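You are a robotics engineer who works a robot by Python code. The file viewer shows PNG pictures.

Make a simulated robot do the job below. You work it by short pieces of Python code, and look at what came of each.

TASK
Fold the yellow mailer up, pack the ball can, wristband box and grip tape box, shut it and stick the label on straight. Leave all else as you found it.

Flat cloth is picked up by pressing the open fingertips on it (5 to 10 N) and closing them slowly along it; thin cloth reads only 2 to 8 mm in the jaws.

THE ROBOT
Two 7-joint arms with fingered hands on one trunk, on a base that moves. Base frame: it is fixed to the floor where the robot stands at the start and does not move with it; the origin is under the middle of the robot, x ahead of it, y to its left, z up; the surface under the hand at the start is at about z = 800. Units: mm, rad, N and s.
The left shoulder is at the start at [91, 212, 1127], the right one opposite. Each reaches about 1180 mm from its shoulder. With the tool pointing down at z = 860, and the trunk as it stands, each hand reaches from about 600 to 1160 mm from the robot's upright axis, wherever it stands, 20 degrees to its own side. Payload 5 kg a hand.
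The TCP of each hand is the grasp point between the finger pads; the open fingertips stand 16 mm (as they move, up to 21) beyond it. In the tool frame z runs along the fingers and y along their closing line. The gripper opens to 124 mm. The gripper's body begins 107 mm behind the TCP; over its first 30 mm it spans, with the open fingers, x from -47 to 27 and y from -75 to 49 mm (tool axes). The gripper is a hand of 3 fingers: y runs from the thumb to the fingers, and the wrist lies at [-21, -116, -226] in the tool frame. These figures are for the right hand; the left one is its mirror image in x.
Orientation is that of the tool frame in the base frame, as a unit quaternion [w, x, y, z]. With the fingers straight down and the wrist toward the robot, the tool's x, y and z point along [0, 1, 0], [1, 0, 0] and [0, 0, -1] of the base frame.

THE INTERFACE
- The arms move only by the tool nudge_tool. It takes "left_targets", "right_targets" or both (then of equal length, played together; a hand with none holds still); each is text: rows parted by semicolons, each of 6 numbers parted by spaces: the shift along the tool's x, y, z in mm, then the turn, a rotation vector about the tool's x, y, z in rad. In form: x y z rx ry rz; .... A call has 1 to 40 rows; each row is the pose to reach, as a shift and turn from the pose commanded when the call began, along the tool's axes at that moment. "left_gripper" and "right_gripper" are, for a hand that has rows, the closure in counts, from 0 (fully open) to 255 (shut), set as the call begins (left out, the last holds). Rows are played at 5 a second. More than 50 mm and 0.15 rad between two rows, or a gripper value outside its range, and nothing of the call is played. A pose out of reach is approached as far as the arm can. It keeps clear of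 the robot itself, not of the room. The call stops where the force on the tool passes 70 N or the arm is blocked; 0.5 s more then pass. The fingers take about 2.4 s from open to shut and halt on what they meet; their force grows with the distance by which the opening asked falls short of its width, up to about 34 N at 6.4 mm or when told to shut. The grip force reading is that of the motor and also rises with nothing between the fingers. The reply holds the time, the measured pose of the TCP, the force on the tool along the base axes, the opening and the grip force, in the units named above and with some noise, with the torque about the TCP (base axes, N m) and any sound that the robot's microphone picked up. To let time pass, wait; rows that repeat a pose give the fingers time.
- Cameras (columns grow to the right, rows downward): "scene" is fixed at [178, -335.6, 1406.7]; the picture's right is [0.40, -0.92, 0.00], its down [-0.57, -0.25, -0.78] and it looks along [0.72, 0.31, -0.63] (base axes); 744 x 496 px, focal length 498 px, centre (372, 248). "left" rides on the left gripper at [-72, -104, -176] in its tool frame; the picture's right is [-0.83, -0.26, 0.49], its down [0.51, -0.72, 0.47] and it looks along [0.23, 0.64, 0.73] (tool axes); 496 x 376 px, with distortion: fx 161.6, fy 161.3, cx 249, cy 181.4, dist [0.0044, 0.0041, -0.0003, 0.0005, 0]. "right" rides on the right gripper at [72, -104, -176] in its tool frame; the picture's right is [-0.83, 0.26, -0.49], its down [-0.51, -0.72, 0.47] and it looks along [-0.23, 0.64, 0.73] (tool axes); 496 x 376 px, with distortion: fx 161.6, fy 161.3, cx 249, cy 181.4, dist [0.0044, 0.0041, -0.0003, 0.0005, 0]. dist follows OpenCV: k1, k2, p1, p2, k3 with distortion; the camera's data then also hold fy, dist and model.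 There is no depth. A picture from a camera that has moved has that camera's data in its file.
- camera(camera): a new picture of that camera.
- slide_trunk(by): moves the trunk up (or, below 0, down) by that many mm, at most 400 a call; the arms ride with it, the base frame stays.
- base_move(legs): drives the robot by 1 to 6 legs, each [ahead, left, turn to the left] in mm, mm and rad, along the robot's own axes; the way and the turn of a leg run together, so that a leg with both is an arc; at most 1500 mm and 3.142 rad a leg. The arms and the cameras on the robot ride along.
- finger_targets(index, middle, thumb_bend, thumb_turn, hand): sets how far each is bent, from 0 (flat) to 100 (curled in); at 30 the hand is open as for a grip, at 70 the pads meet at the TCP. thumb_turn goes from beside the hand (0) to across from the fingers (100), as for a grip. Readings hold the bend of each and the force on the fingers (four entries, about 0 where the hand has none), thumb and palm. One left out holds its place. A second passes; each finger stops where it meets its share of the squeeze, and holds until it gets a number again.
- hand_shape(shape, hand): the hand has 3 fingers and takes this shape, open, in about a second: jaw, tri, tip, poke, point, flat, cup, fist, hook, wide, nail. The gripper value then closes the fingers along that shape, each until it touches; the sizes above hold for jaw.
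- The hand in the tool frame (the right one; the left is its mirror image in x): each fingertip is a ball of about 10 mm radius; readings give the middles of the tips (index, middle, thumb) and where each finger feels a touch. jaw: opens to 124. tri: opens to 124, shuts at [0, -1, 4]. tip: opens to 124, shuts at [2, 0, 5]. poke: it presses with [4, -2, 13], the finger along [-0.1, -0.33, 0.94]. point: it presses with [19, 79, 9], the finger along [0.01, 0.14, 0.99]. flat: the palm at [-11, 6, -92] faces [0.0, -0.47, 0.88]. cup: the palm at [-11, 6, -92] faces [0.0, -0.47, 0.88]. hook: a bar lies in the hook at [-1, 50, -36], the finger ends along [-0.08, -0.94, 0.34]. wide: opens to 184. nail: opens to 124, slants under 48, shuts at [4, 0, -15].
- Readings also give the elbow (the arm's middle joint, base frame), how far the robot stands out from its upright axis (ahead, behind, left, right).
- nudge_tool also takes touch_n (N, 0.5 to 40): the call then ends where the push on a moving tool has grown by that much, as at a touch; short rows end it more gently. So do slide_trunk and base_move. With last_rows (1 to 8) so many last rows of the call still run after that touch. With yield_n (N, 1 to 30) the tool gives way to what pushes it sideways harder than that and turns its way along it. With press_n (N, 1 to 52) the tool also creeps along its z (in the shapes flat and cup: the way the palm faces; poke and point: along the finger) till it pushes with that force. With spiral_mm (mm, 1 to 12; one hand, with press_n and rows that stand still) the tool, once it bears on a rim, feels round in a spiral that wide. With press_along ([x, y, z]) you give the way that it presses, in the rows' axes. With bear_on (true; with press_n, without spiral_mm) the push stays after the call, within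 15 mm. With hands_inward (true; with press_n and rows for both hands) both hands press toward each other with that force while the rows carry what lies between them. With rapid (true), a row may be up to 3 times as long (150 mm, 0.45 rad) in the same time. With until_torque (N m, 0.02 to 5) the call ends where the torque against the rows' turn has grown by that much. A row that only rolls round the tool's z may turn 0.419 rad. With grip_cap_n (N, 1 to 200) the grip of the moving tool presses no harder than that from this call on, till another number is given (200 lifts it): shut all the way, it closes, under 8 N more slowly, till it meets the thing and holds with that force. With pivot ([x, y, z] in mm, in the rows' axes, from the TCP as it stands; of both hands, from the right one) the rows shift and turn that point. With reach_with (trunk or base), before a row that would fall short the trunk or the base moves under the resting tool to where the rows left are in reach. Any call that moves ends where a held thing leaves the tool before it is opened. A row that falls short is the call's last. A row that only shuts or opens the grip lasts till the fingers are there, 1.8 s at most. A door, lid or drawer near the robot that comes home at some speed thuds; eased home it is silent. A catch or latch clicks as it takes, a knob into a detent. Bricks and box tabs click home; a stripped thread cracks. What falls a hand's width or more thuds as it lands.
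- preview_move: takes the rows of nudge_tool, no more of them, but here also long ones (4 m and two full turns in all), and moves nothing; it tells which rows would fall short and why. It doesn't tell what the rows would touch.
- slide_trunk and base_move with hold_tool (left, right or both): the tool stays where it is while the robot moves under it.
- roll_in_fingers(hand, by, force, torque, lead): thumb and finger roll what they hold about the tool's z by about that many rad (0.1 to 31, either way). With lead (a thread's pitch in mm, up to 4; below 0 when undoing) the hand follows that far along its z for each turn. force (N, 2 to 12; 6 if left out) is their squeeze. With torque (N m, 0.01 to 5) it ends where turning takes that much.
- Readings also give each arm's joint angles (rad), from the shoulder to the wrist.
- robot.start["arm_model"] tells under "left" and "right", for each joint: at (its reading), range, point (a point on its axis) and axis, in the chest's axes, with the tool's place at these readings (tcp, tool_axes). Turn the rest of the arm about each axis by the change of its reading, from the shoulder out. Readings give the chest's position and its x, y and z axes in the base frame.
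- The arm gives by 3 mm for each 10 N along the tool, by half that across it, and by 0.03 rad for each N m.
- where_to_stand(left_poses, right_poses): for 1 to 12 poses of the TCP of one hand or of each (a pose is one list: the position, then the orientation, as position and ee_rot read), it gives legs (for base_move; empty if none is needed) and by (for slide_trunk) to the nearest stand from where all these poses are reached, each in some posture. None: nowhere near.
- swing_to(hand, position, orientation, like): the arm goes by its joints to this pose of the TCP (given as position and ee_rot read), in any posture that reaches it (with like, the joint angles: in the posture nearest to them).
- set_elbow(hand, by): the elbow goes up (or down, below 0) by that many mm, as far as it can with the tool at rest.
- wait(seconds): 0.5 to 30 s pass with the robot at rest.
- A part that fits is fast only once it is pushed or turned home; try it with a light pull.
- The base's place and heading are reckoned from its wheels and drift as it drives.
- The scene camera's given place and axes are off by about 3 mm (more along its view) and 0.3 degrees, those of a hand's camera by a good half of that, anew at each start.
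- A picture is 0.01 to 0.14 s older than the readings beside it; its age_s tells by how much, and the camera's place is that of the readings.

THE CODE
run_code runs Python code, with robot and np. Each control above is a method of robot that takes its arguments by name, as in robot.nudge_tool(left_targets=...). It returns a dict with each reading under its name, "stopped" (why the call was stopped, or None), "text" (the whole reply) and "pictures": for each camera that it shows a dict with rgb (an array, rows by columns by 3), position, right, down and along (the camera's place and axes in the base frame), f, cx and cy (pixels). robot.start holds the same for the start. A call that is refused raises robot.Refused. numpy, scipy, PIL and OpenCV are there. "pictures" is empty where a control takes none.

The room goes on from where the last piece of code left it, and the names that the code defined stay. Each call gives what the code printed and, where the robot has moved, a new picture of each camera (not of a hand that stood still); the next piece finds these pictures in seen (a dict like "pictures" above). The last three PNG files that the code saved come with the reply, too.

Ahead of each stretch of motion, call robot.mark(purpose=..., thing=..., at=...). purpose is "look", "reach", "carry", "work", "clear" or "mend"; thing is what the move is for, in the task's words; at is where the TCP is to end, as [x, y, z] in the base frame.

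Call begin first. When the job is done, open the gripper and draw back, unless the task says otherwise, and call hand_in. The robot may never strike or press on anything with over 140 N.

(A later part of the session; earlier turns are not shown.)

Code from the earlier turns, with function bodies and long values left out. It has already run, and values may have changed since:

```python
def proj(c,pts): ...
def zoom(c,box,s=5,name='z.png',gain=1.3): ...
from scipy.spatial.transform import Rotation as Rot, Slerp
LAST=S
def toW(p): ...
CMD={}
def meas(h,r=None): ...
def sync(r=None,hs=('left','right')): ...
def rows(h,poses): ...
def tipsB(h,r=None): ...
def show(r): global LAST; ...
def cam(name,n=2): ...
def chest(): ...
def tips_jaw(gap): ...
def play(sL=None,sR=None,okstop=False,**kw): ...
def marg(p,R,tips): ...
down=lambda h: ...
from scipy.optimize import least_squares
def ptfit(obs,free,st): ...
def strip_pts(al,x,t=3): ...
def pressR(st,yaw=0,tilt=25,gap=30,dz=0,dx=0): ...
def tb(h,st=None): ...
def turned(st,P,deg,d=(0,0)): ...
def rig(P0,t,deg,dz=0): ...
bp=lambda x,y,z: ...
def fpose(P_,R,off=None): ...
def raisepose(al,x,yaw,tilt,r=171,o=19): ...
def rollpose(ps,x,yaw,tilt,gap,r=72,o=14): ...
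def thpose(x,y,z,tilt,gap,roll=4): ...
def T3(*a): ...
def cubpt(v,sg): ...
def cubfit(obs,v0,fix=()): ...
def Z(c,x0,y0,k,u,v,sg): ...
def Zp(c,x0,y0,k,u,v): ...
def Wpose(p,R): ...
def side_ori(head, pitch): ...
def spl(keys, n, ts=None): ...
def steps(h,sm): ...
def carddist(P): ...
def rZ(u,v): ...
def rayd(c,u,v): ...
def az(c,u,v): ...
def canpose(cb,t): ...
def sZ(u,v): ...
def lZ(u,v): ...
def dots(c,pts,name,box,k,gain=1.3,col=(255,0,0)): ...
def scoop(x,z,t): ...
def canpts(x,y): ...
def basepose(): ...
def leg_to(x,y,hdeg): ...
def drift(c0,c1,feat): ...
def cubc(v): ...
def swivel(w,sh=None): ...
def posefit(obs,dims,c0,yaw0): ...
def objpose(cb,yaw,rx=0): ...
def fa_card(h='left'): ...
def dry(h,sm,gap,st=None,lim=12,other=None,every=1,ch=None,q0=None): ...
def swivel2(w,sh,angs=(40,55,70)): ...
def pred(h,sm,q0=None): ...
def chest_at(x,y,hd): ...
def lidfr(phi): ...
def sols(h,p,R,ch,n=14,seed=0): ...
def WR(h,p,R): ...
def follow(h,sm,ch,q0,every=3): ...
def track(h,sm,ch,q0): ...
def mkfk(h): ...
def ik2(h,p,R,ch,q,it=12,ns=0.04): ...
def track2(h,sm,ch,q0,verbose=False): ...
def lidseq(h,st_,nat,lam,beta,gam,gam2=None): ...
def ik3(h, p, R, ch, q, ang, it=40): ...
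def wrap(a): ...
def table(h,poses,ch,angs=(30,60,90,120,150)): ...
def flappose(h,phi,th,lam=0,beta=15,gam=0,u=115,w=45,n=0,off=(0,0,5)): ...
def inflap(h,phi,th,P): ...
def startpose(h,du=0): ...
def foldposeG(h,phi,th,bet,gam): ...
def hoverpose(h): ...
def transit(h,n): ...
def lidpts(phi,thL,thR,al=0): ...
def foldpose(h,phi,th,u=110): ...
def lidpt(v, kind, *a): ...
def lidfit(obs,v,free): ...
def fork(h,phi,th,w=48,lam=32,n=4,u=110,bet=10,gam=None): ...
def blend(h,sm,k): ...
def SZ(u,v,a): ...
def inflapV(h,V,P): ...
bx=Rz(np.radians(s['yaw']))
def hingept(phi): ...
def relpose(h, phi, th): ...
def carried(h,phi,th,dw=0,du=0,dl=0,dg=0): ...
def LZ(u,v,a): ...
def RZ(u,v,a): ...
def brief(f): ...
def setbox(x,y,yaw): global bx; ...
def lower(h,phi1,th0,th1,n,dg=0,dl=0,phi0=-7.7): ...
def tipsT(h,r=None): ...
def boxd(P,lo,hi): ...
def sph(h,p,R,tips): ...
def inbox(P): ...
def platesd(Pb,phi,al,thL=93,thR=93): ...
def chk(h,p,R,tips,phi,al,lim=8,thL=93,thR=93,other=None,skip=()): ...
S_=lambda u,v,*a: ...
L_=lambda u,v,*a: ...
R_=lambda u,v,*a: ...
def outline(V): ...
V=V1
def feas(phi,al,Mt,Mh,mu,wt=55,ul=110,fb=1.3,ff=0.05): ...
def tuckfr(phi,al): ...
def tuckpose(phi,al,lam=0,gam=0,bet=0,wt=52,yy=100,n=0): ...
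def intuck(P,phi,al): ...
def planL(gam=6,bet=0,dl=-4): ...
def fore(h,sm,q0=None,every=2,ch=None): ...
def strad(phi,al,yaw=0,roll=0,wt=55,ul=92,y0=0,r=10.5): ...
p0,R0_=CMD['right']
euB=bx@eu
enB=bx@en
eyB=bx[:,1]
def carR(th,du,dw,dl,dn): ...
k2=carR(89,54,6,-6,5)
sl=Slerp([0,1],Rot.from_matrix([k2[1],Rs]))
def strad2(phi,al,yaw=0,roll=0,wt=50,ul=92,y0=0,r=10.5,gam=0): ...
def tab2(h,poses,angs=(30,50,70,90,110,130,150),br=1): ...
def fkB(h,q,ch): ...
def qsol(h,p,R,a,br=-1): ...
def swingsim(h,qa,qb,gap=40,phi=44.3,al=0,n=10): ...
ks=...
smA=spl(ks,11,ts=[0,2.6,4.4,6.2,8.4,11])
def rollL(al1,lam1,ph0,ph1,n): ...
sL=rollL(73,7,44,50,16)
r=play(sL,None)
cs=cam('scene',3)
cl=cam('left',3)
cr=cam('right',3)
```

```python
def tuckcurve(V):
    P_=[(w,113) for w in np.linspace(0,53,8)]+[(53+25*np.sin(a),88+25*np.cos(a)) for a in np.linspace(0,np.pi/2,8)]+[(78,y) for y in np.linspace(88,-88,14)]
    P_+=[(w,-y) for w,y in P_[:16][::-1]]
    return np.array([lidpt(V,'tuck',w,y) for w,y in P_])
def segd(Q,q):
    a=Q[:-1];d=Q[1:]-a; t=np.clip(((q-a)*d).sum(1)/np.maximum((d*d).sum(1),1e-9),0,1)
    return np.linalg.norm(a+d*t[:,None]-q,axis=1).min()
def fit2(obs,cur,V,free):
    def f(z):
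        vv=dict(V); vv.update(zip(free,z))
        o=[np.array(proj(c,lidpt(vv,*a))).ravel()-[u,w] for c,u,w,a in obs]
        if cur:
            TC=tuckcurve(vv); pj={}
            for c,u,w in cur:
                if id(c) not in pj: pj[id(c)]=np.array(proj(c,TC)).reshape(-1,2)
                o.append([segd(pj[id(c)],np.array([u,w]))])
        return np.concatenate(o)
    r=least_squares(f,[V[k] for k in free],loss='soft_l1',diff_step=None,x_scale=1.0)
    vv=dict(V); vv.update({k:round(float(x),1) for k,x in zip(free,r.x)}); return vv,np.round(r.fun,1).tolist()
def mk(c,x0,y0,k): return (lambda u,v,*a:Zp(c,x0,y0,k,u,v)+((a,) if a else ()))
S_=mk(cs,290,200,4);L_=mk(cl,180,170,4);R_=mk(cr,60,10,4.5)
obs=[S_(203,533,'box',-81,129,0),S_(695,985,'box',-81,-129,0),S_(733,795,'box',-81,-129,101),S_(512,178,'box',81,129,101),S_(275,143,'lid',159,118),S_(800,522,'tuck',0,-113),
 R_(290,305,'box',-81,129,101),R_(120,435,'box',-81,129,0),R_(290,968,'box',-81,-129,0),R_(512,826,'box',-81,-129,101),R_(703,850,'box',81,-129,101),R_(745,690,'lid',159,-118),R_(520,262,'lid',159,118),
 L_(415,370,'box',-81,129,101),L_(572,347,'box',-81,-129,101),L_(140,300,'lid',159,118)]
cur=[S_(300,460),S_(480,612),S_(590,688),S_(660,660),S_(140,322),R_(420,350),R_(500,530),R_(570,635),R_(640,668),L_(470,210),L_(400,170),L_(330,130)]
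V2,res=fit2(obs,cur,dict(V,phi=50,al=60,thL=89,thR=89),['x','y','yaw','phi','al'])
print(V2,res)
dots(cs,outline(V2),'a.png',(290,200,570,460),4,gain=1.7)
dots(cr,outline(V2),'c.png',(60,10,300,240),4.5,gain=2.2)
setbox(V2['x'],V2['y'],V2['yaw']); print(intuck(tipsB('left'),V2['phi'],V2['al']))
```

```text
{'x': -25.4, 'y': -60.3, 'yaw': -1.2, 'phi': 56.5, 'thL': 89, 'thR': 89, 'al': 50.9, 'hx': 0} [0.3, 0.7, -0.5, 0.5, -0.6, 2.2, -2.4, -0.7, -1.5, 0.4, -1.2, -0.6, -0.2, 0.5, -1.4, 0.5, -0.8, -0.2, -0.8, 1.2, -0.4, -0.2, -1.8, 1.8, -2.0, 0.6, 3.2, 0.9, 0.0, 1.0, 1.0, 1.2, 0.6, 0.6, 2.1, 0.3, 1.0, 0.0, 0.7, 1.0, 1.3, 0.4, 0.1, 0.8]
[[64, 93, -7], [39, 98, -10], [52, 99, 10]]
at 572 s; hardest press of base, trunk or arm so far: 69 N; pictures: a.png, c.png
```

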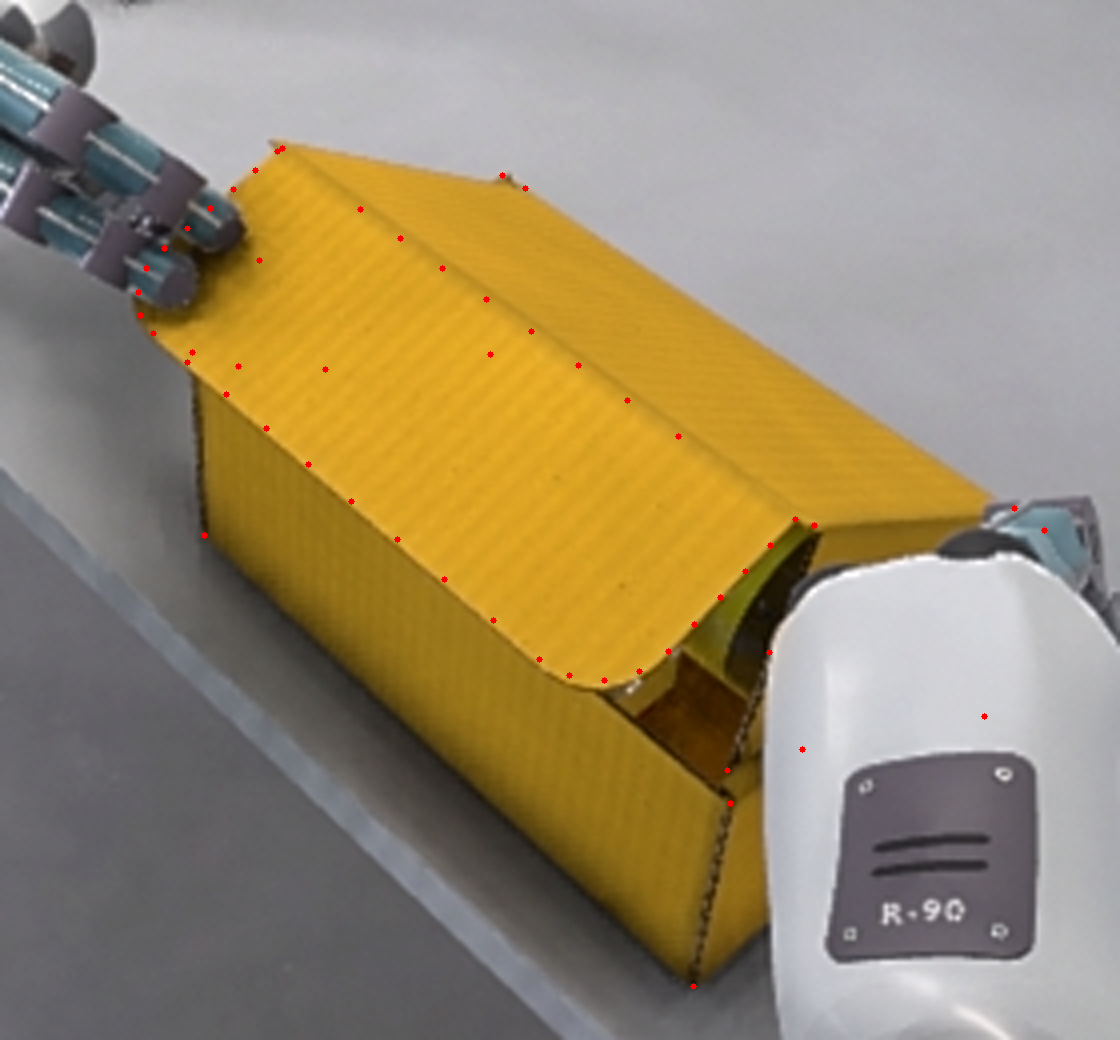

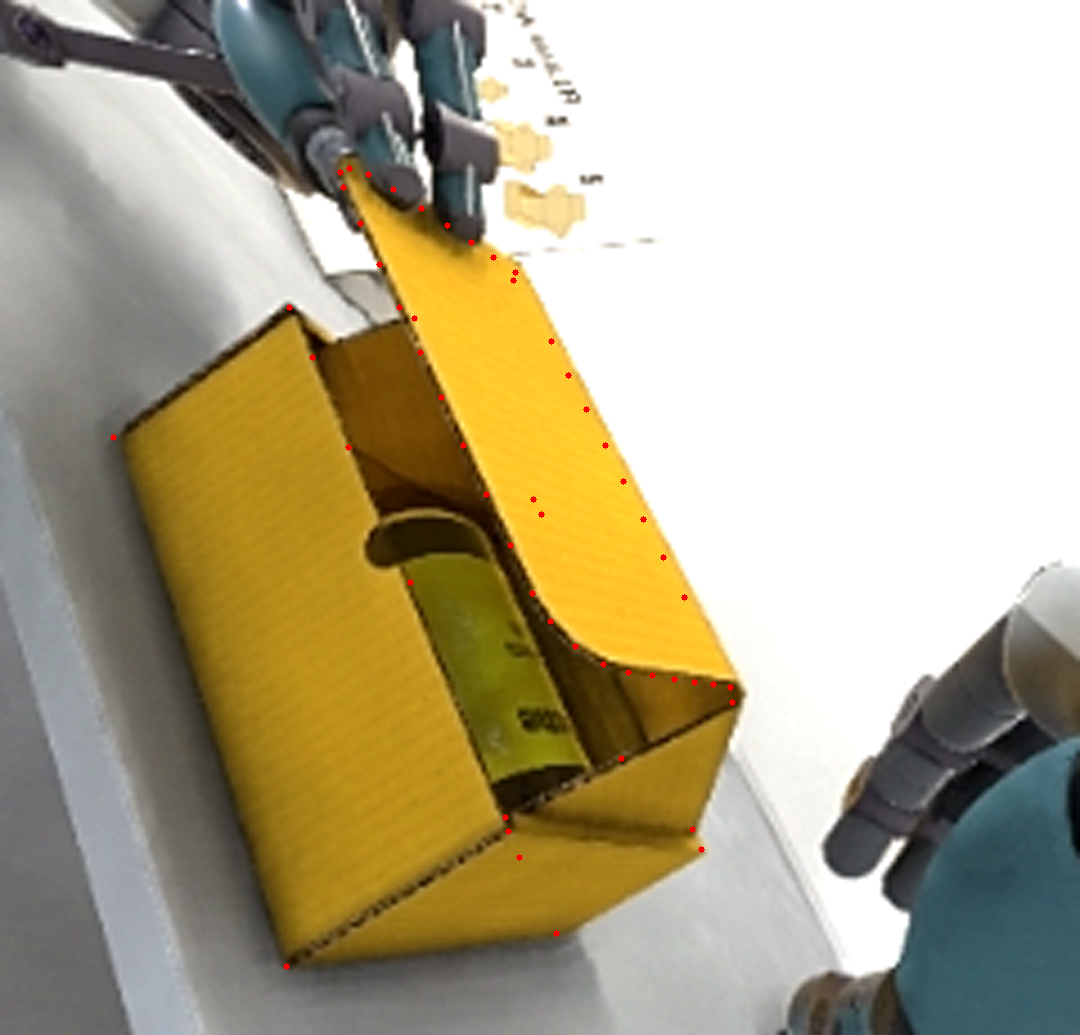

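```python
V=V2
def tframe(phi,al):
    A,ew,ni=tuckfr(phi,al); return bp(*A),bx@np.column_stack([ew,np.cross(ni,ew),ni])
sync(LAST,['left'])
o,F=tframe(V['phi'],V['al']); p,R=CMD['left']; RELT=(F.T@(p-o),F.T@R)
def carT(phi,al,dl=0):
    o,F=tframe(phi,al); return o+F@RELT[0], Rot.from_rotvec(-bx[:,1]*np.radians(dl)).as_matrix()@F@RELT[1]
sL=[carT(56.5-5.5*t,50.9+31*t,2*t) for t in np.arange(1,9)/8]
print(steps('left',sL)); fore('left',sL,every=4)
for (p,R),t in zip(sL,np.arange(1,9)/8): print(p.round(),chk('left',p,R,tipsT('left'),56.5-5.5*t,50.9+31*t,lim=8,thL=89,skip=('tuck',)))
r=play(sL,None)
print(r['left_finger forces'],r['left_fingertips'],r['left_joint angles'],r['left_ft_torque'])
cs=cam('scene',3);cl=cam('left',3);cr=cam('right',3)
zoom(cs,(290,200,570,460),s=4,name='a.png',gain=1.7)
zoom(cl,(180,170,460,376),s=4,name='b.png',gain=2.2)
zoom(cr,(60,10,300,240),s=4.5,name='c.png',gain=2.2)
```

```text
(np.float64(3.1), 0.06)
0 e 0.0 [ 0.78  0.24 -0.63  1.65 -0.82  1.22  0.86] E [-408.  533.   49.] W [-51. 281. 118.] table 25
4 e 0.0 [ 0.87  0.28 -0.71  1.62 -0.8   1.26  0.64] E [-374.  553.   71.] W [-30. 280. 131.] table 36
7 e 0.0 [ 0.94  0.31 -0.78  1.6  -0.8   1.27  0.47] E [-350.  566.   89.] W [-16. 280. 143.] table 47
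[-122.   42.  174.] []
[-120.   42.  172.] []
[-118.   42.  171.] []
[-115.   42.  170.] ['fL:th 5']
[-113.   42.  169.] ['fL:th 2']
[-110.   42.  168.] ['fL:th -1']
[-107.   42.  168.] ['fL:th -3']
[-104.   42.  167.] ['fL:th -5']
t=574.1 stop=None
 left: B[-105.    43.2  165.9] F[-0.5 -0.1  0.7] gap 0.1 g 34.0 elb[-379.  527.   62.] ff[31.6, 0.7, 0.1, 0.0, 38.7, 0.0] tips[[-117, 35, 161], [-102, 40, 180], [-97, 42, 159]]
 right: B[-123.4 -273.9  197.7] F[ 0.7  0.9 -0.5] gap 31.8 g 0.0 elb[-760. -347.  205.] ff[0.0, 0.0, 0.0, 0.0, 0.0, 0.0] tips[[-109, -253, 203], [-99, -269, 213], [-137, -291, 181]]
   left_touch [[-10.1, 3.7, 5.5], [11.7, -3.9, 3.0], [-1.0, -2.3, 2.2]]
[31.6, 0.7, 0.1, 0.0, 38.7, 0.0] [[-9.2, 9.8, 6.6], [14.3, 3.8, 3.0], [-3.2, -10.4, 2.4]] [0.848, 0.222, -0.621, 1.607, -0.949, 1.37, 0.569] [0.11, 0.48, -0.1]
at 574 s; hardest press of base, trunk or arm so far: 69 N; pictures: scene, left, a.png, b.png, c.png
```

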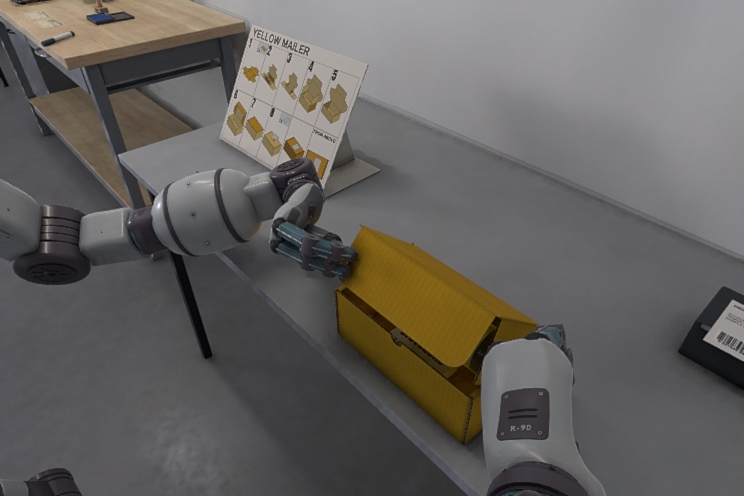

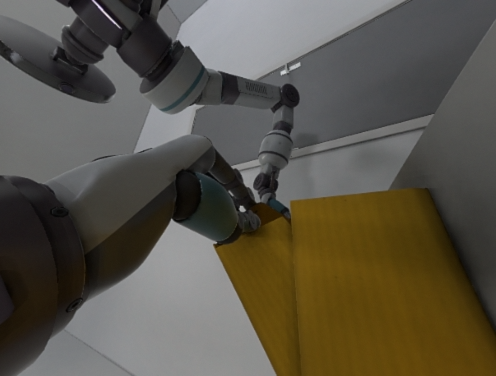

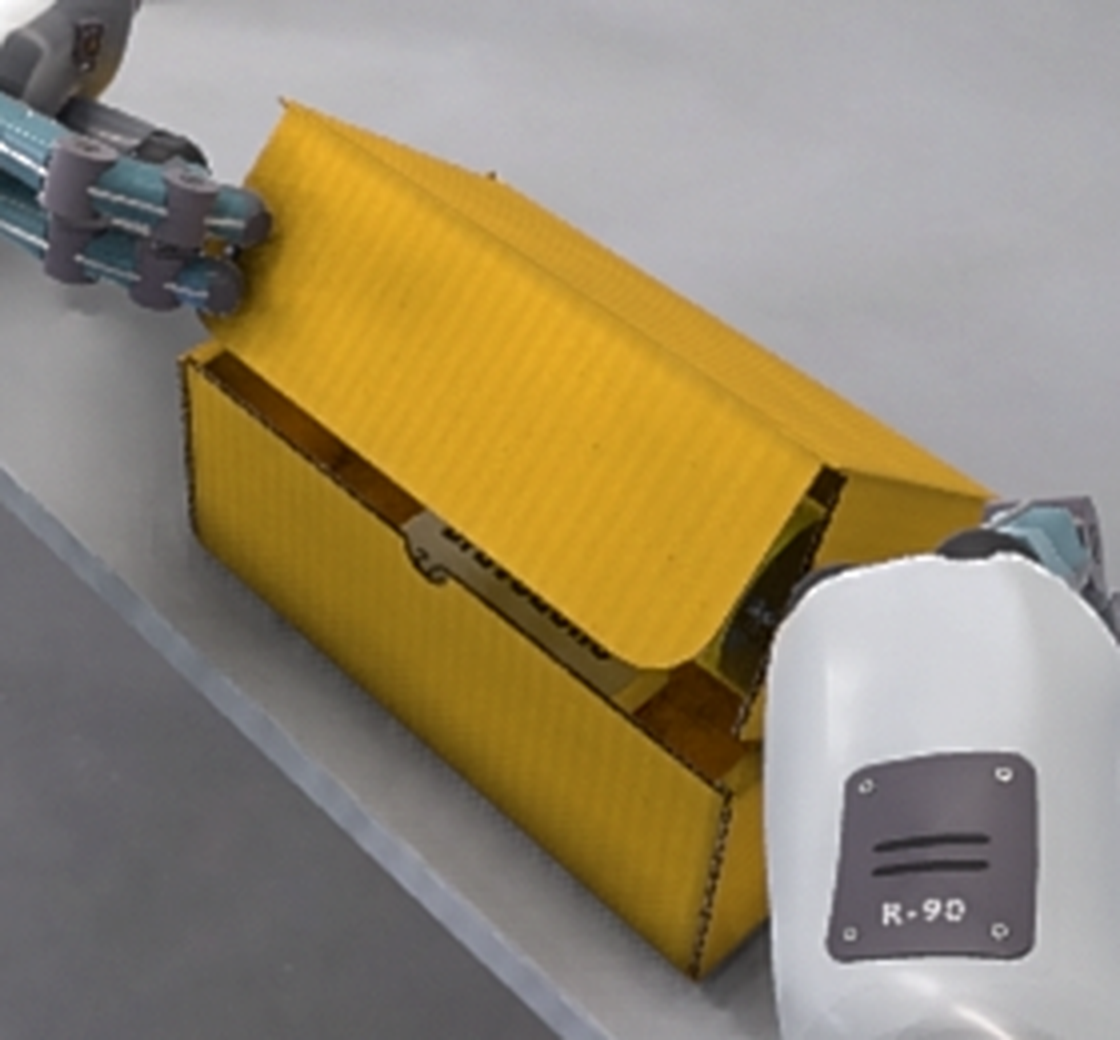

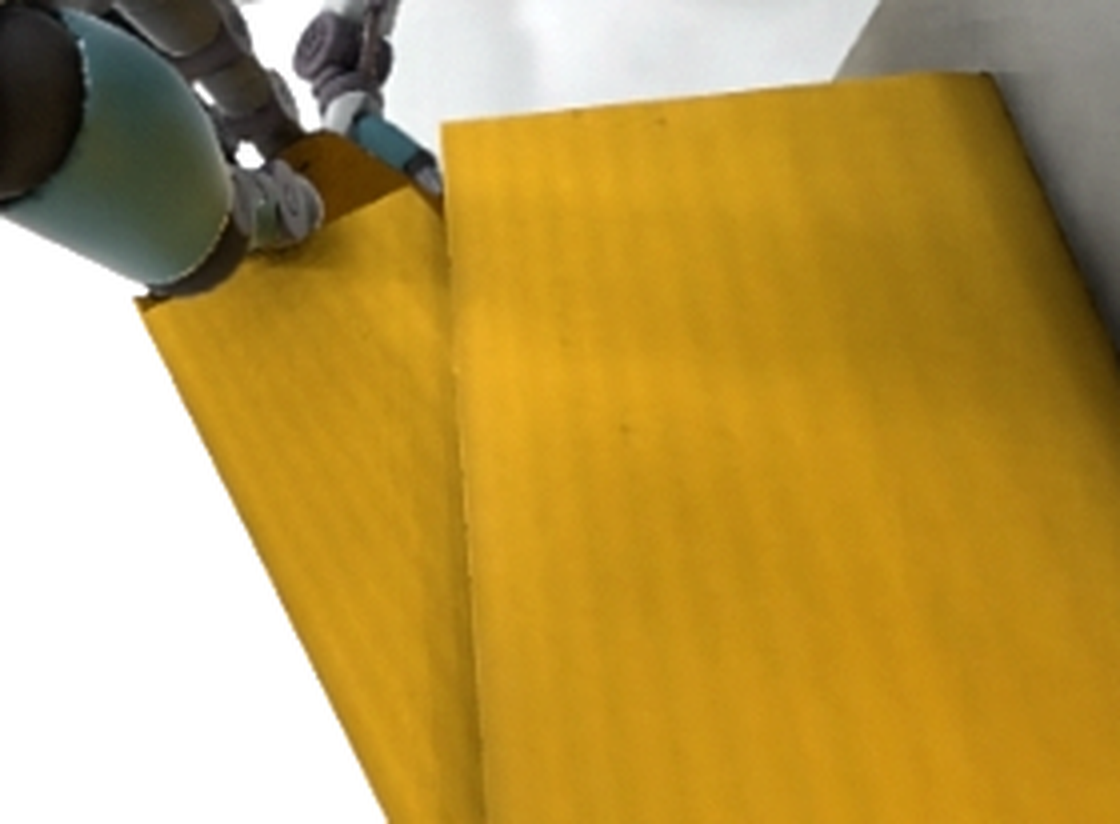

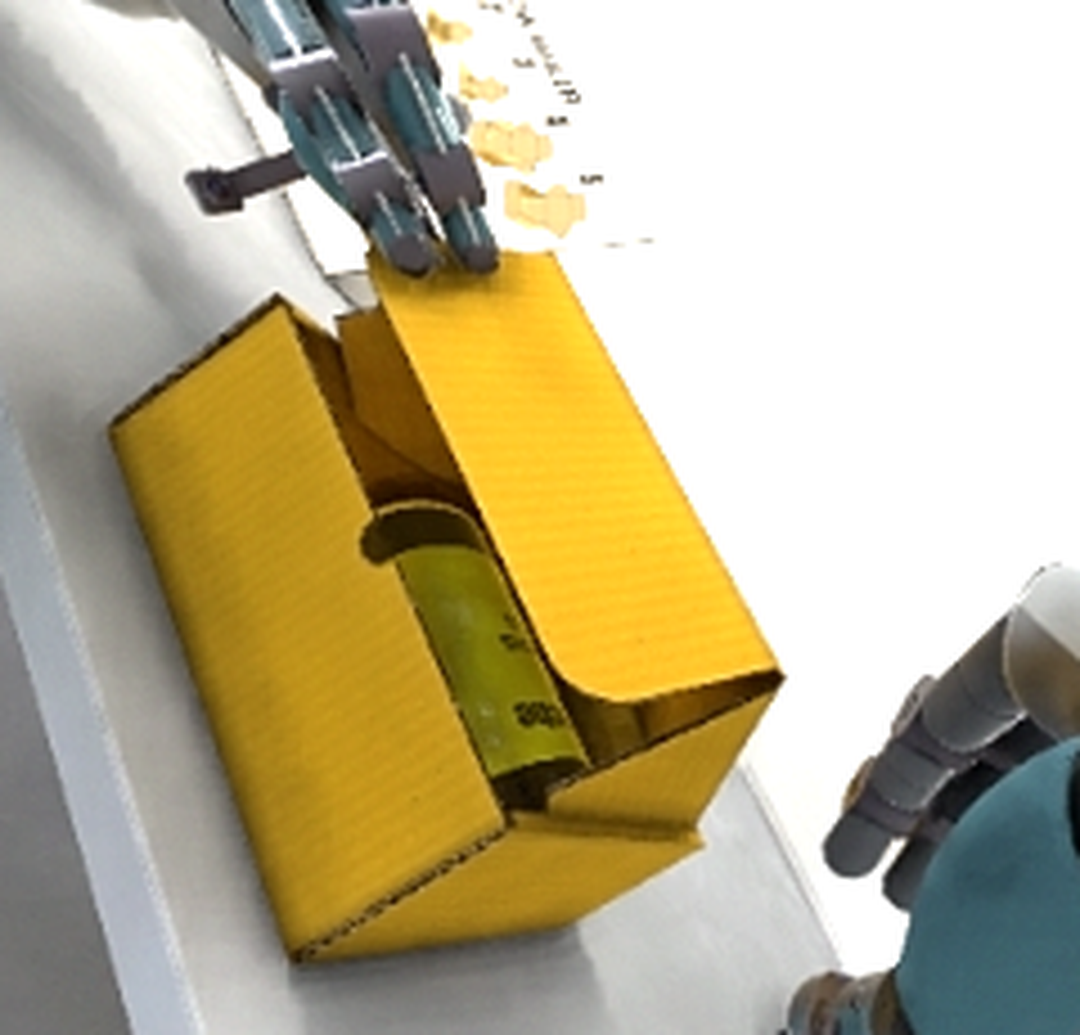

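```python
S_=mk(cs,290,200,4);L_=mk(cl,180,170,4);R_=mk(cr,60,10,4.5)
obs=[S_(195,535,'box',-81,129,0),S_(180,357,'box',-81,129,101),S_(697,980,'box',-81,-129,0),S_(733,793,'box',-81,-129,101),S_(493,175,'box',81,129,101),S_(281,99,'lid',159,118),S_(825,465,'tuck',0,-113),S_(738,737,'R',121,89),
 R_(277,294,'box',-81,129,101),R_(107,430,'box',-81,129,0),R_(295,965,'box',-81,-129,0),R_(510,826,'box',-81,-129,101),R_(702,846,'box',81,-129,101),R_(783,675,'lid',159,-118),R_(553,253,'lid',159,118),R_(548,795,'R',121,89),R_(337,317,'L',121,89),
 L_(441,124,'box',-81,129,101),L_(990,73,'box',-81,129,0),L_(135,298,'lid',159,118),L_(410,186,'L',121,89)]
cur=[S_(300,410),S_(480,548),S_(650,668),S_(715,640),S_(205,320),R_(420,380),R_(500,545),R_(570,685),R_(640,700),R_(368,262),L_(400,175),L_(330,130)]
V3,res=fit2(obs,cur,dict(V,phi=51,al=80),['x','y','yaw','phi','al'])
print(V3,res)
V=V3; setbox(V['x'],V['y'],V['yaw']); print(intuck(tipsB('left'),V['phi'],V['al']))
for Mt,Mh in ((0.3,0.25),(0.35,0.25),(0.35,0.15),(0.4,0.25)):
  for wt in (55,62):
    for ul in (50,65,80,95):
        row=[]
        for al in (75,80,85,95,105):
            mus=[m for m in (0.2,0.3,0.4,0.5,0.6,0.7,0.8,0.9,1.0,1.2,1.5,2) if feas(50,al,Mt,Mh,m,ul=ul,wt=wt) is not None]
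            row.append(mus[0] if mus else None)
        print(Mt,Mh,wt,ul,row,round(strad(50,79,wt=wt,ul=ul)[1]))
```

```text
{'x': -27.2, 'y': -58.4, 'yaw': 0.1, 'phi': 49.9, 'thL': 89, 'thR': 89, 'al': 84.4, 'hx': 0} [-0.0, 1.7, 0.6, 0.3, -0.4, 1.1, 0.0, 2.1, -1.3, 0.2, -0.2, 0.9, 0.4, -0.9, -0.5, -0.9, 0.2, 0.9, -1.6, 0.1, -1.2, 0.3, 0.1, 1.2, -0.6, -0.6, -1.2, 2.0, -1.8, 0.6, -0.9, -0.2, -0.9, 2.2, 1.4, 0.4, 4.3, -2.6, 1.5, 0.3, 3.8, 0.7, 1.9, 1.3, 2.6, 1.4, 0.0, 0.0, 0.3, 1.0, 0.4, 0.0, 0.4, 0.2]
[[65, 94, -5], [41, 99, -8], [52, 100, 11]]
0.3 0.25 55 50 [0.6, 0.5, 0.4, 0.2, 0.2] 124
0.3 0.25 55 65 [0.6, 0.5, 0.5, 0.3, 0.2] 111
0.3 0.25 55 80 [0.7, 0.6, 0.5, 0.4, 0.3] 98
0.3 0.25 55 95 [0.8, 0.7, 0.6, 0.5, 0.3] 85
0.3 0.25 62 50 [0.5, 0.5, 0.4, 0.2, 0.2] 128
0.3 0.25 62 65 [0.6, 0.5, 0.4, 0.3, 0.2] 115
0.3 0.25 62 80 [0.7, 0.6, 0.5, 0.4, 0.3] 103
0.3 0.25 62 95 [0.8, 0.7, 0.6, 0.5, 0.3] 91
0.35 0.25 55 50 [0.6, 0.5, 0.4, 0.3, 0.2] 124
0.35 0.25 55 65 [0.7, 0.6, 0.5, 0.4, 0.3] 111
0.35 0.25 55 80 [0.8, 0.7, 0.6, 0.5, 0.3] 98
0.35 0.25 55 95 [0.9, 0.8, 0.7, 0.5, 0.4] 85
0.35 0.25 62 50 [0.6, 0.5, 0.4, 0.3, 0.2] 128
0.35 0.25 62 65 [0.7, 0.6, 0.5, 0.4, 0.2] 115
0.35 0.25 62 80 [0.8, 0.7, 0.6, 0.5, 0.3] 103
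0.35 0.25 62 95 [0.9, 0.8, 0.7, 0.5, 0.4] 91
0.35 0.15 55 50 [0.7, 0.6, 0.5, 0.4, 0.3] 124
0.35 0.15 55 65 [0.8, 0.7, 0.6, 0.5, 0.3] 111
0.35 0.15 55 80 [0.9, 0.8, 0.7, 0.6, 0.4] 98
0.35 0.15 55 95 [1.0, 0.9, 0.8, 0.6, 0.5] 85
0.35 0.15 62 50 [0.7, 0.6, 0.6, 0.4, 0.3] 128
0.35 0.15 62 65 [0.8, 0.7, 0.6, 0.5, 0.3] 115
0.35 0.15 62 80 [0.9, 0.8, 0.7, 0.6, 0.4] 103
0.35 0.15 62 95 [1.0, 0.9, 0.8, 0.6, 0.5] 91
0.4 0.25 55 50 [0.7, 0.6, 0.5, 0.3, 0.2] 124
0.4 0.25 55 65 [0.8, 0.7, 0.6, 0.4, 0.3] 111
0.4 0.25 55 80 [0.8, 0.7, 0.7, 0.5, 0.4] 98
0.4 0.25 55 95 [0.9, 0.8, 0.7, 0.6, 0.5] 85
0.4 0.25 62 50 [0.7, 0.6, 0.5, 0.3, 0.2] 128
0.4 0.25 62 65 [0.8, 0.7, 0.6, 0.4, 0.3] 115
0.4 0.25 62 80 [0.8, 0.7, 0.7, 0.5, 0.4] 103
0.4 0.25 62 95 [0.9, 0.8, 0.7, 0.6, 0.5] 91
at 574 s; hardest press of base, trunk or arm so far: 69 N; pictures: none, as the robot has not moved
```

```python
ch=chest(); qa=np.array(LAST['right_joint angles'])
WT,UL=56,82
(ps,Rs),g0=strad(V['phi'],V['al'],2,18,wt=WT,ul=UL); print(ps.round(),g0)
for pos,tl in (([-66,-150,320],22),([-66,-120,300],18),([-66,-105,290],14)):
    pB=(np.array(pos,float),Rot.from_euler('y',-tl,degrees=True).as_matrix()@Rs)
    qb,e=qsol('right',*pB,108);print(qb.round(2),e,WR('right',*pB).round(),np.linalg.norm(WR('right',*pB)-[-625,22,480]).round())
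    swingsim('right',qa,qb,gap=32,phi=50,al=84,n=8)
```

```text
[-57. -61. 174.] 93.5822214252008
[ 0.08  1.29  0.52  2.28  1.21 -0.92  0.66] 7.878918664864895e-05 [-235. -243.  487.] 472.0
0.0 [-123. -273.  197.] dev 0 E [-761. -346.  208.] miny -420 []
0.1 [ -90. -232.  285.] dev 33 E [-738. -363.  220.] miny -408 []
0.2 [ -67. -216.  363.] dev 77 E [-716. -380.  234.] miny -394 []
0.4 [ -46. -221.  417.] dev 122 E [-695. -395.  251.] miny -380 []
0.5 [ -24. -232.  441.] dev 152 E [-674. -408.  269.] miny -365 []
0.6 [  -6. -235.  433.] dev 154 E [-655. -420.  289.] miny -350 []
0.8 [  -1. -222.  401.] dev 127 E [-637. -431.  311.] miny -335 []
0.9 [ -19. -192.  358.] dev 74 E [-621. -440.  334.] miny -320 []
1.0 [ -66. -150.  320.] dev 0 E [-606. -447.  359.] miny -305 []
[ 0.3   1.29  0.28  2.3   1.16 -1.    0.74] 3.1649237453764945e-05 [-223. -213.  478.] 466.0
0.0 [-123. -273.  197.] dev 0 E [-761. -346.  208.] miny -420 []
0.1 [ -85. -222.  286.] dev 46 E [-731. -363.  216.] miny -401 []
0.2 [ -59. -199.  364.] dev 99 E [-702. -379.  227.] miny -381 []
0.4 [ -35. -197.  418.] dev 144 E [-675. -393.  241.] miny -361 []
0.5 [ -11. -202.  438.] dev 170 E [-651. -407.  259.] miny -342 []
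0.6 [   8. -200.  426.] dev 167 E [-628. -418.  279.] miny -323 []
0.8 [  12. -185.  390.] dev 135 E [-609. -429.  302.] miny -306 []
0.9 [ -11. -155.  342.] dev 78 E [-592. -438.  326.] miny -290 []
1.0 [ -66. -120.  300.] dev 0 E [-579. -445.  353.] miny -275 []
[ 0.46  1.3   0.1   2.29  1.17 -1.06  0.78] 6.621352904138196e-05 [-210. -198.  479.] 470.0
0.0 [-123. -273.  197.] dev 0 E [-761. -346.  208.] miny -420 []
0.1 [ -80. -215.  288.] dev 53 E [-725. -362.  212.] miny -396 []
0.2 [ -51. -189.  367.] dev 111 E [-691. -378.  222.] miny -373 []
0.4 [ -25. -184.  420.] dev 158 E [-660. -392.  235.] miny -350 []
0.5 [   2. -186.  439.] dev 182 E [-631. -405.  253.] miny -328 []
0.6 [  22. -182.  423.] dev 177 E [-606. -417.  274.] miny -307 []
0.8 [  24. -164.  383.] dev 142 E [-585. -427.  298.] miny -289 []
0.9 [  -4. -135.  333.] dev 81 E [-569. -436.  325.] miny -273 []
1.0 [ -66. -105.  290.] dev 0 E [-557. -444.  353.] miny -260 []
at 574 s; hardest press of base, trunk or arm so far: 69 N; pictures: none, as the robot has not moved
```

```python
pB=(np.array([-66,-120,300.]),Rot.from_euler('y',-18,degrees=True).as_matrix()@Rs)
qb,e=qsol('right',*pB,108)
def RW(R):  # B-frame rotation -> base frame
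    o=toW(np.zeros(3)); M=np.column_stack([toW(np.eye(3)[i])-o for i in range(3)]); return M@R
def quat(R):
    q=Rot.from_matrix(RW(R)).as_quat(); return [float(q[3]),float(q[0]),float(q[1]),float(q[2])]
print(np.round(quat(meas('right',LAST)[1]),3),LAST['right_ee_rot'])
robot.mark(purpose='reach',thing='tuck flap and lid of the yellow mailer',at=toW(ps).tolist())
r=robot.swing_to(hand='right',position=toW(pB[0]).tolist(),orientation=quat(pB[1]),like=[float(x) for x in qb])
show(r); sync(r,['right']); print(r['right_joint angles'],r['text'][:300])
```

```text
[0.348 0.575 0.737 0.075] [0.348, 0.575, 0.737, 0.075]
t=579.2 stop=None
 left: B[-105.2   43.3  165.9] F[-0.7 -0.1  0.4] gap 0.1 g 33.7 elb[-377.  527.   63.] ff[33.7, 1.1, 0.0, 0.0, 42.3, 0.0] tips[[-117, 37, 162], [-103, 39, 181], [-96, 41, 161]]
 right: B[ -65.3 -120.1  299.6] F[ 0.2 -0.1 -0.3] gap 31.8 g 0.1 elb[-578. -442.  354.] ff[0.0, 0.0, 0.0, 0.0, 0.0, 0.0] tips[[-41, -110, 303], [-38, -131, 296], [-91, -120, 290]]
   left_touch [[-9.8, 3.8, 5.7], [13.0, -3.1, 4.8], [1.0, -3.2, 2.5]]
[0.298, 1.293, 0.271, 2.297, 1.161, -0.991, 0.737] clock: 579.2
left_position: [637.9, -98.4, 965.9]
left_ee_rot: [0.638, 0.53, -0.478, 0.29]
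left_force: [-0.7, 0.2, 0.4]
left_ft_torque: [0.11, 0.36, -0.08]
left_finger_gap: 0.1
left_gripper_force: 33.7
left_shape: wide
left_bend: [69.0, 71.0, 70.0, 100.0]
left_finger forces: [33.7, 1.1, 0.0, 0.0, 42
at 579 s; hardest press of base, trunk or arm so far: 69 N; pictures: scene, right
```

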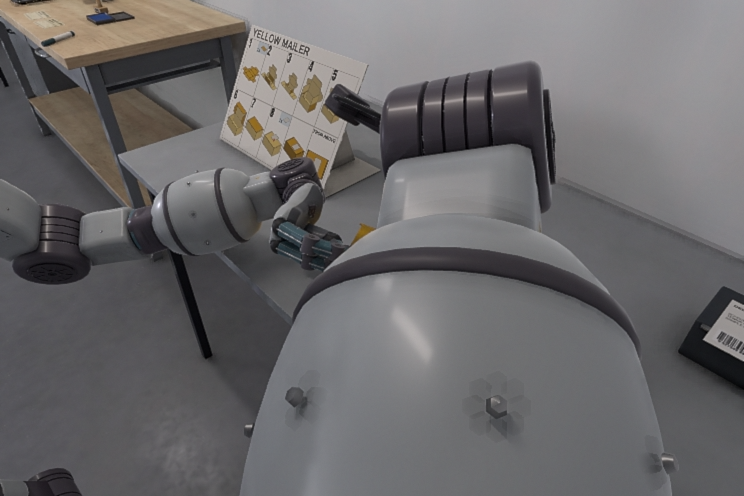

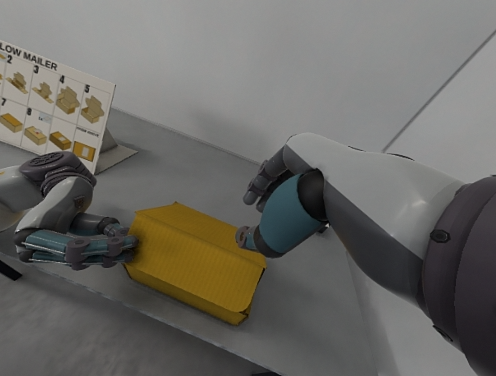

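```python
cl=cam('left',2);cr=cam('right',3)
dots(cr,outline(V),'c.png',(90,170,300,340),5,gain=1.8)
oth=('left',*meas('left',LAST),tipsT('left'))
smD=spl([CMD['right'],(ps+Rs@[0,0,-60.],Rot.from_euler('y',-3,degrees=True).as_matrix()@Rs),(ps,Rs)],9,ts=[0,4,9])
print(steps('right',smD))
for i,(p,R) in enumerate(smD): print(p.round(),chk('right',p,R,tips_jaw(min(106,32+10*(i+1))),V['phi'],V['al'],lim=25,thL=89,thR=89,other=oth))
seq=[strad(ph,al,2,18,wt=WT,ul=UL) for ph,al in ((50,92),(51,100),(52,108),(58,108),(62,108),(66,106))]
for (p,R),g in seq: print(p.round(),round(g,1),chk('right',p,R,tips_jaw(g),66,106,lim=10,skip=('lid','tuck','fL','fR')))
fore('right',smD+[a for a,g in seq],every=3)
print(robot.preview_move(right_targets=rows('right',smD+[a for a,g in seq]))['text'])
```

```text
(np.float64(23.8), 0.066)
[ -60. -107.  280.] []
[-56. -96. 262.] []
[-52. -86. 246.] []
[-51. -79. 231.] ['tuck:thT 25']
[-51. -74. 217.] ['tuck:thT 20']
[-52. -69. 205.] ['lid:midT 22', 'tuck:thT 15']
[-53. -65. 193.] ['lid:midT 16', 'tuck:thT 13']
[-54. -62. 183.] ['lid:midT 8', 'tuck:thT 9']
[-57. -61. 174.] ['lid:midT -1', 'tuck:thT 5']
[-55. -61. 171.] 88.6 []
[-54. -61. 167.] 82.9 []
[-52. -61. 163.] 76.7 []
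[-58. -61. 151.] 76.7 []
[-61. -61. 143.] 76.7 []
[-65. -61. 136.] 78.3 ['front:thT 1']
0 e 0.0 [ 0.44  1.39  0.05  2.27  1.17 -0.94  0.81] E [-562. -453.  395.] W [-205. -201.  468.] table 397
3 e 0.0 [ 0.84  1.25 -0.36  2.19  1.19 -1.16  0.82] E [-502. -432.  345.] W [-156. -172.  443.] table 356
6 e 0.0 [ 0.85  1.22 -0.44  2.18  1.13 -1.15  0.84] E [-495. -426.  331.] W [-151. -158.  409.] table 327
9 e 0.0 [ 0.81  1.24 -0.47  2.2   1.07 -1.06  0.87] E [-504. -430.  334.] W [-160. -155.  384.] table 308
12 e 0.0 [ 0.56  1.33 -0.41  2.27  0.73 -0.75  1.04] E [-548. -443.  356.] W [-211. -157.  332.] table 265
14 e 0.0 [ 0.37  1.33 -0.32  2.3   0.44 -0.62  1.21] E [-571. -445.  354.] W [-239. -158.  294.] table 236
every row is in reach
right fingertips at the last pose, as now bent (base frame): [[657.0, -211.0, 942.0], [651.0, -232.0, 935.0], [609.0, -200.0, 923.0]]
at 579 s; hardest press of base, trunk or arm so far: 69 N; pictures: scene, c.png
```

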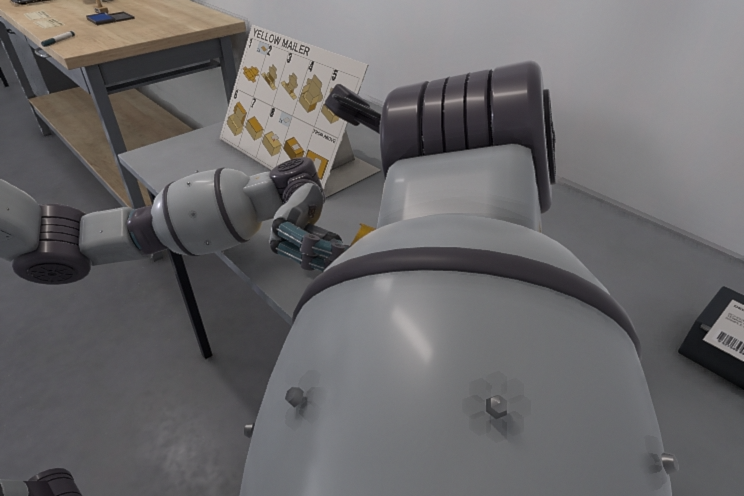

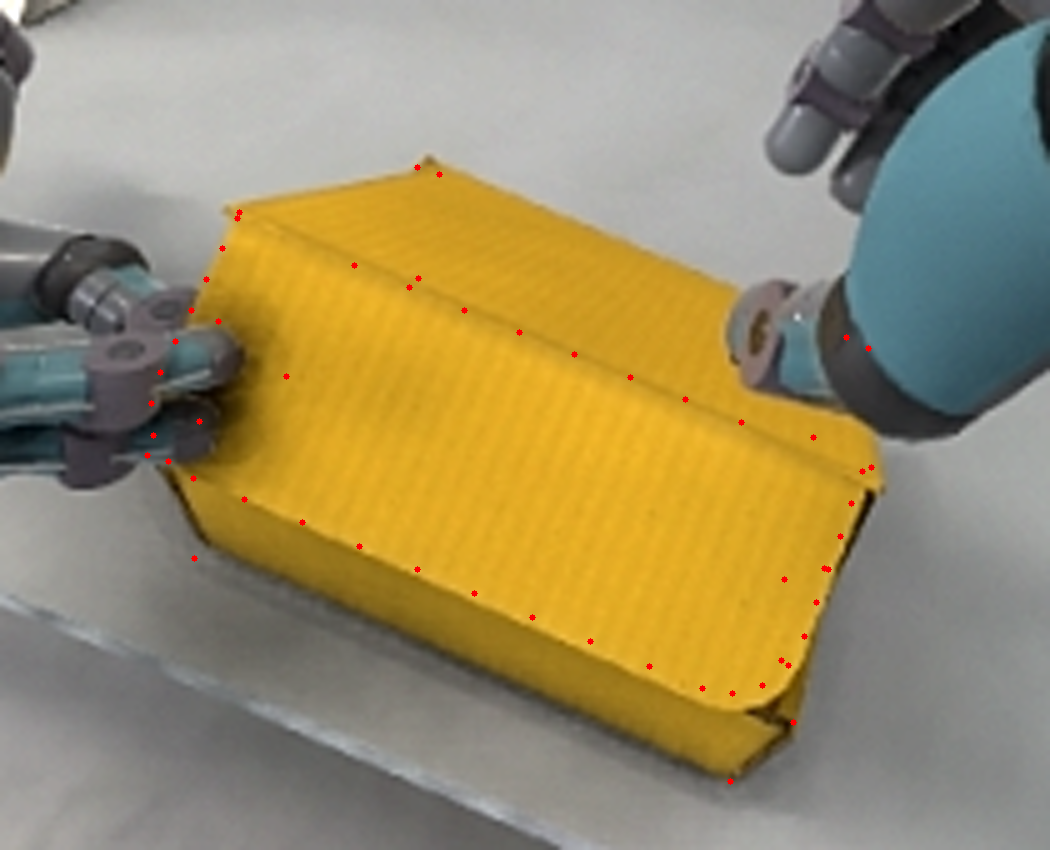

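```python
R_=mk(cr,90,170,5)
obs=[R_(207,542,'box',-81,129,0),R_(730,778,'box',-81,-129,0),R_(793,733,'box',-81,-129,101),R_(428,156,'box',81,129,101),R_(224,209,'lid',159,118),R_(884,490,'lid',159,-118),R_(866,492,'tuck',0,-113)]
cur=[R_(300,522),R_(600,658),R_(720,710),R_(785,690),R_(830,575),R_(205,280)]
V4,res=fit2(obs,cur,V,['x','y','yaw','phi','al'])
print(V4,res)
V5,res=fit2(obs,cur,V,['x','y','yaw'])
print(V5,res)
dots(cl,outline(V4),'b.png',(180,170,460,376),4,gain=2.2)
dots(cr,outline(V4),'c.png',(90,170,300,340),5,gain=1.8)
for VV in (V4,V5):
    setbox(VV['x'],VV['y'],VV['yaw']); print(intuck(tipsB('left'),VV['phi'],VV['al']))
```

```text
{'x': -25.6, 'y': -61.0, 'yaw': -1.5, 'phi': 50.7, 'thL': 89, 'thR': 89, 'al': 81.0, 'hx': 0} [-0.5, 0.8, -0.1, 1.9, -0.1, -0.8, 0.7, 1.7, 2.5, 0.3, -1.3, -0.0, -0.5, -1.6, 0.3, 0.4, 0.0, 1.0, 0.1, 1.7]
{'x': -28.2, 'y': -61.0, 'yaw': -1.4, 'phi': 49.9, 'thL': 89, 'thR': 89, 'al': 84.4, 'hx': 0} [-1.5, 2.2, -0.3, 3.4, -0.3, 0.9, -0.0, 2.4, 1.8, 0.3, -0.9, 0.2, -0.2, -1.4, 0.3, 0.4, 0.7, 1.2, 0.3, 1.4]
[[66, 95, -6], [43, 98, -11], [51, 100, 9]]
[[66, 96, -6], [42, 98, -11], [52, 101, 9]]
at 579 s; hardest press of base, trunk or arm so far: 69 N; pictures: b.png, c.png
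```

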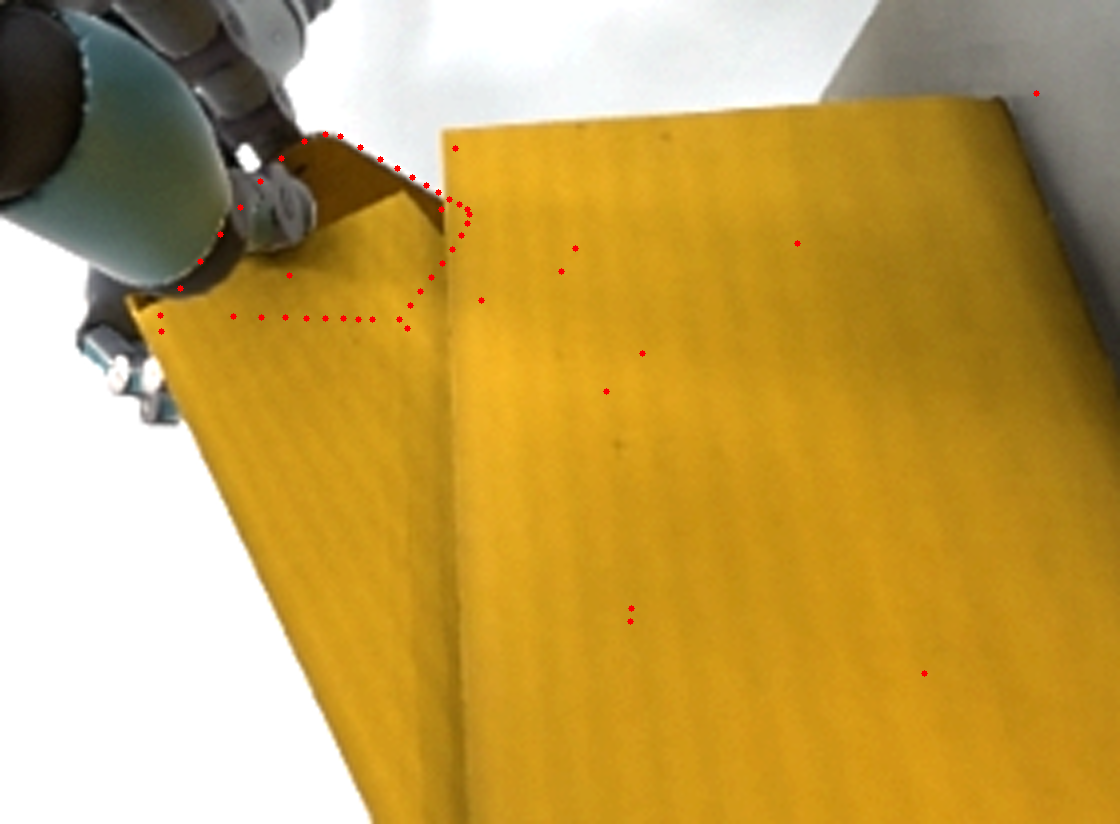

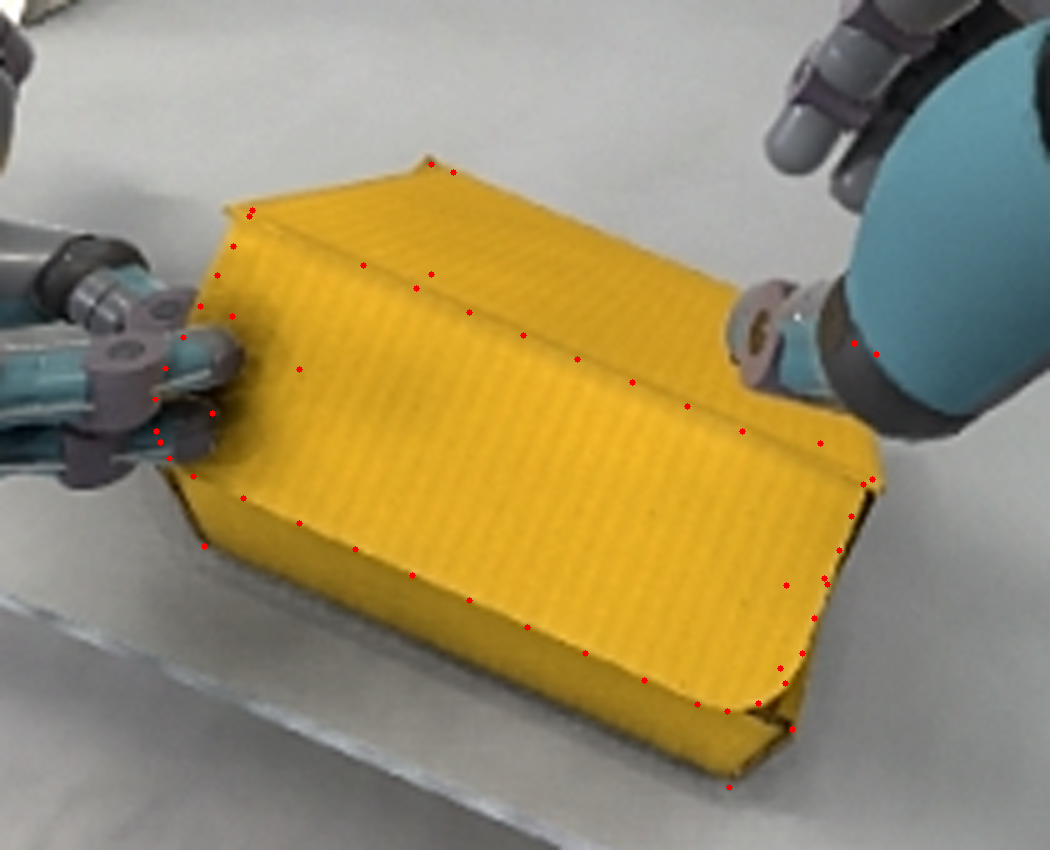

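```python
V=dict(V,x=-26.5,y=-60.2,yaw=-1.2,phi=50.2,al=83); setbox(V['x'],V['y'],V['yaw'])
(ps,Rs),g0=strad(V['phi'],V['al'],2,18,wt=WT,ul=UL); ps=ps+[1.5,0,1.0]; print(g0)
smD=spl([CMD['right'],(ps+Rs@[0,0,-60.],Rot.from_euler('y',-3,degrees=True).as_matrix()@Rs),(ps,Rs)],10,ts=[0,4,10])
gv=lambda g:int(round(255-g/0.487))
r=play(None,smD,right_gripper=gv(108))
def rep():
    T=tipsB('right'); H,eu,en=lidfr(V['phi']); d=inbox(T)-H
    print('R thumb in tuck',intuck(T[2],V['phi'],V['al']),'fingers on lid',np.c_[d@eu,d[:,1],d@en][:2].round().tolist(),LAST['right_fingertips'],LAST['right_ft_torque'])
rep()
r=play(None,[(ps,Rs)],right_gripper=gv(90),grip_cap_n=13)
rep()
```

```text
94.44545939110549
t=581.7 stop=None
 left: B[-105.3   43.3  165.8] F[ 0.2 -0.6 -0.1] gap 0.1 g 33.8 elb[-378.  526.   62.] ff[33.8, 0.2, 0.1, 0.1, 41.8, 0.0] tips[[-117, 37, 162], [-104, 38, 183], [-96, 41, 161]]
 right: B[-56.4 -63.4 173.9] F[ 0.6 -0.7  0.7] gap 109.6 g 0.1 elb[-497. -413.  292.] ff[0.0, 0.0, 0.0, 0.0, 0.0, 0.0] tips[[6, -53, 166], [7, -75, 159], [-122, -63, 176]]
   left_touch [[-10.2, 3.5, 5.8], None, [0.2, -3.3, 1.7]]
R thumb in tuck [[58, -5, -18]] fingers on lid [[80.0, 7.0, -18.0], [74.0, -15.0, -14.0]] [[8.1, 62.8, 4.9], [-15.0, 64.2, 4.9], [-0.6, -65.1, 4.0]] [-0.01, 0.02, 0.01]
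t=583.4 stop=None
 left: B[-104.8   43.2  165.6] F[ 1.3 -1.3  0.1] gap 0.1 g 33.7 elb[-381.  528.   60.] ff[29.8, 3.2, 0.0, 0.0, 44.8, 0.1] tips[[-116, 38, 161], [-102, 42, 180], [-94, 41, 161]]
 right: B[-56.6 -62.5 175.2] F[-0.4  0.1  2.4] gap 86.2 g 4.3 elb[-495. -412.  294.] ff[0.6, 1.9, 0.0, 0.1, 2.7, 0.0] tips[[-8, -53, 168], [3, -75, 161], [-109, -62, 176]]
   left_mean force [-0.04, 0.02, 0.01]
   left_touch [[-9.4, 3.4, 5.8], [12.8, -3.4, 3.3], [1.8, -3.7, 2.6]]
   right_mean force [0.1, -0.17, 0.56]
   right_touch [[6.0, 44.5, 12.0], [-20.7, 59.5, 15.6], [-1.8, -45.6, 9.1]]
R thumb in tuck [[49, -4, -10]] fingers on lid [[92.0, 7.0, -10.0], [79.0, -14.0, -13.0]] [[7.1, 49.0, 5.5], [-15.1, 60.0, 4.1], [-0.1, -52.8, 3.6]] [-0.05, -0.1, 0.04]
at 584 s; hardest press of base, trunk or arm so far: 69 N; pictures: scene, right
```

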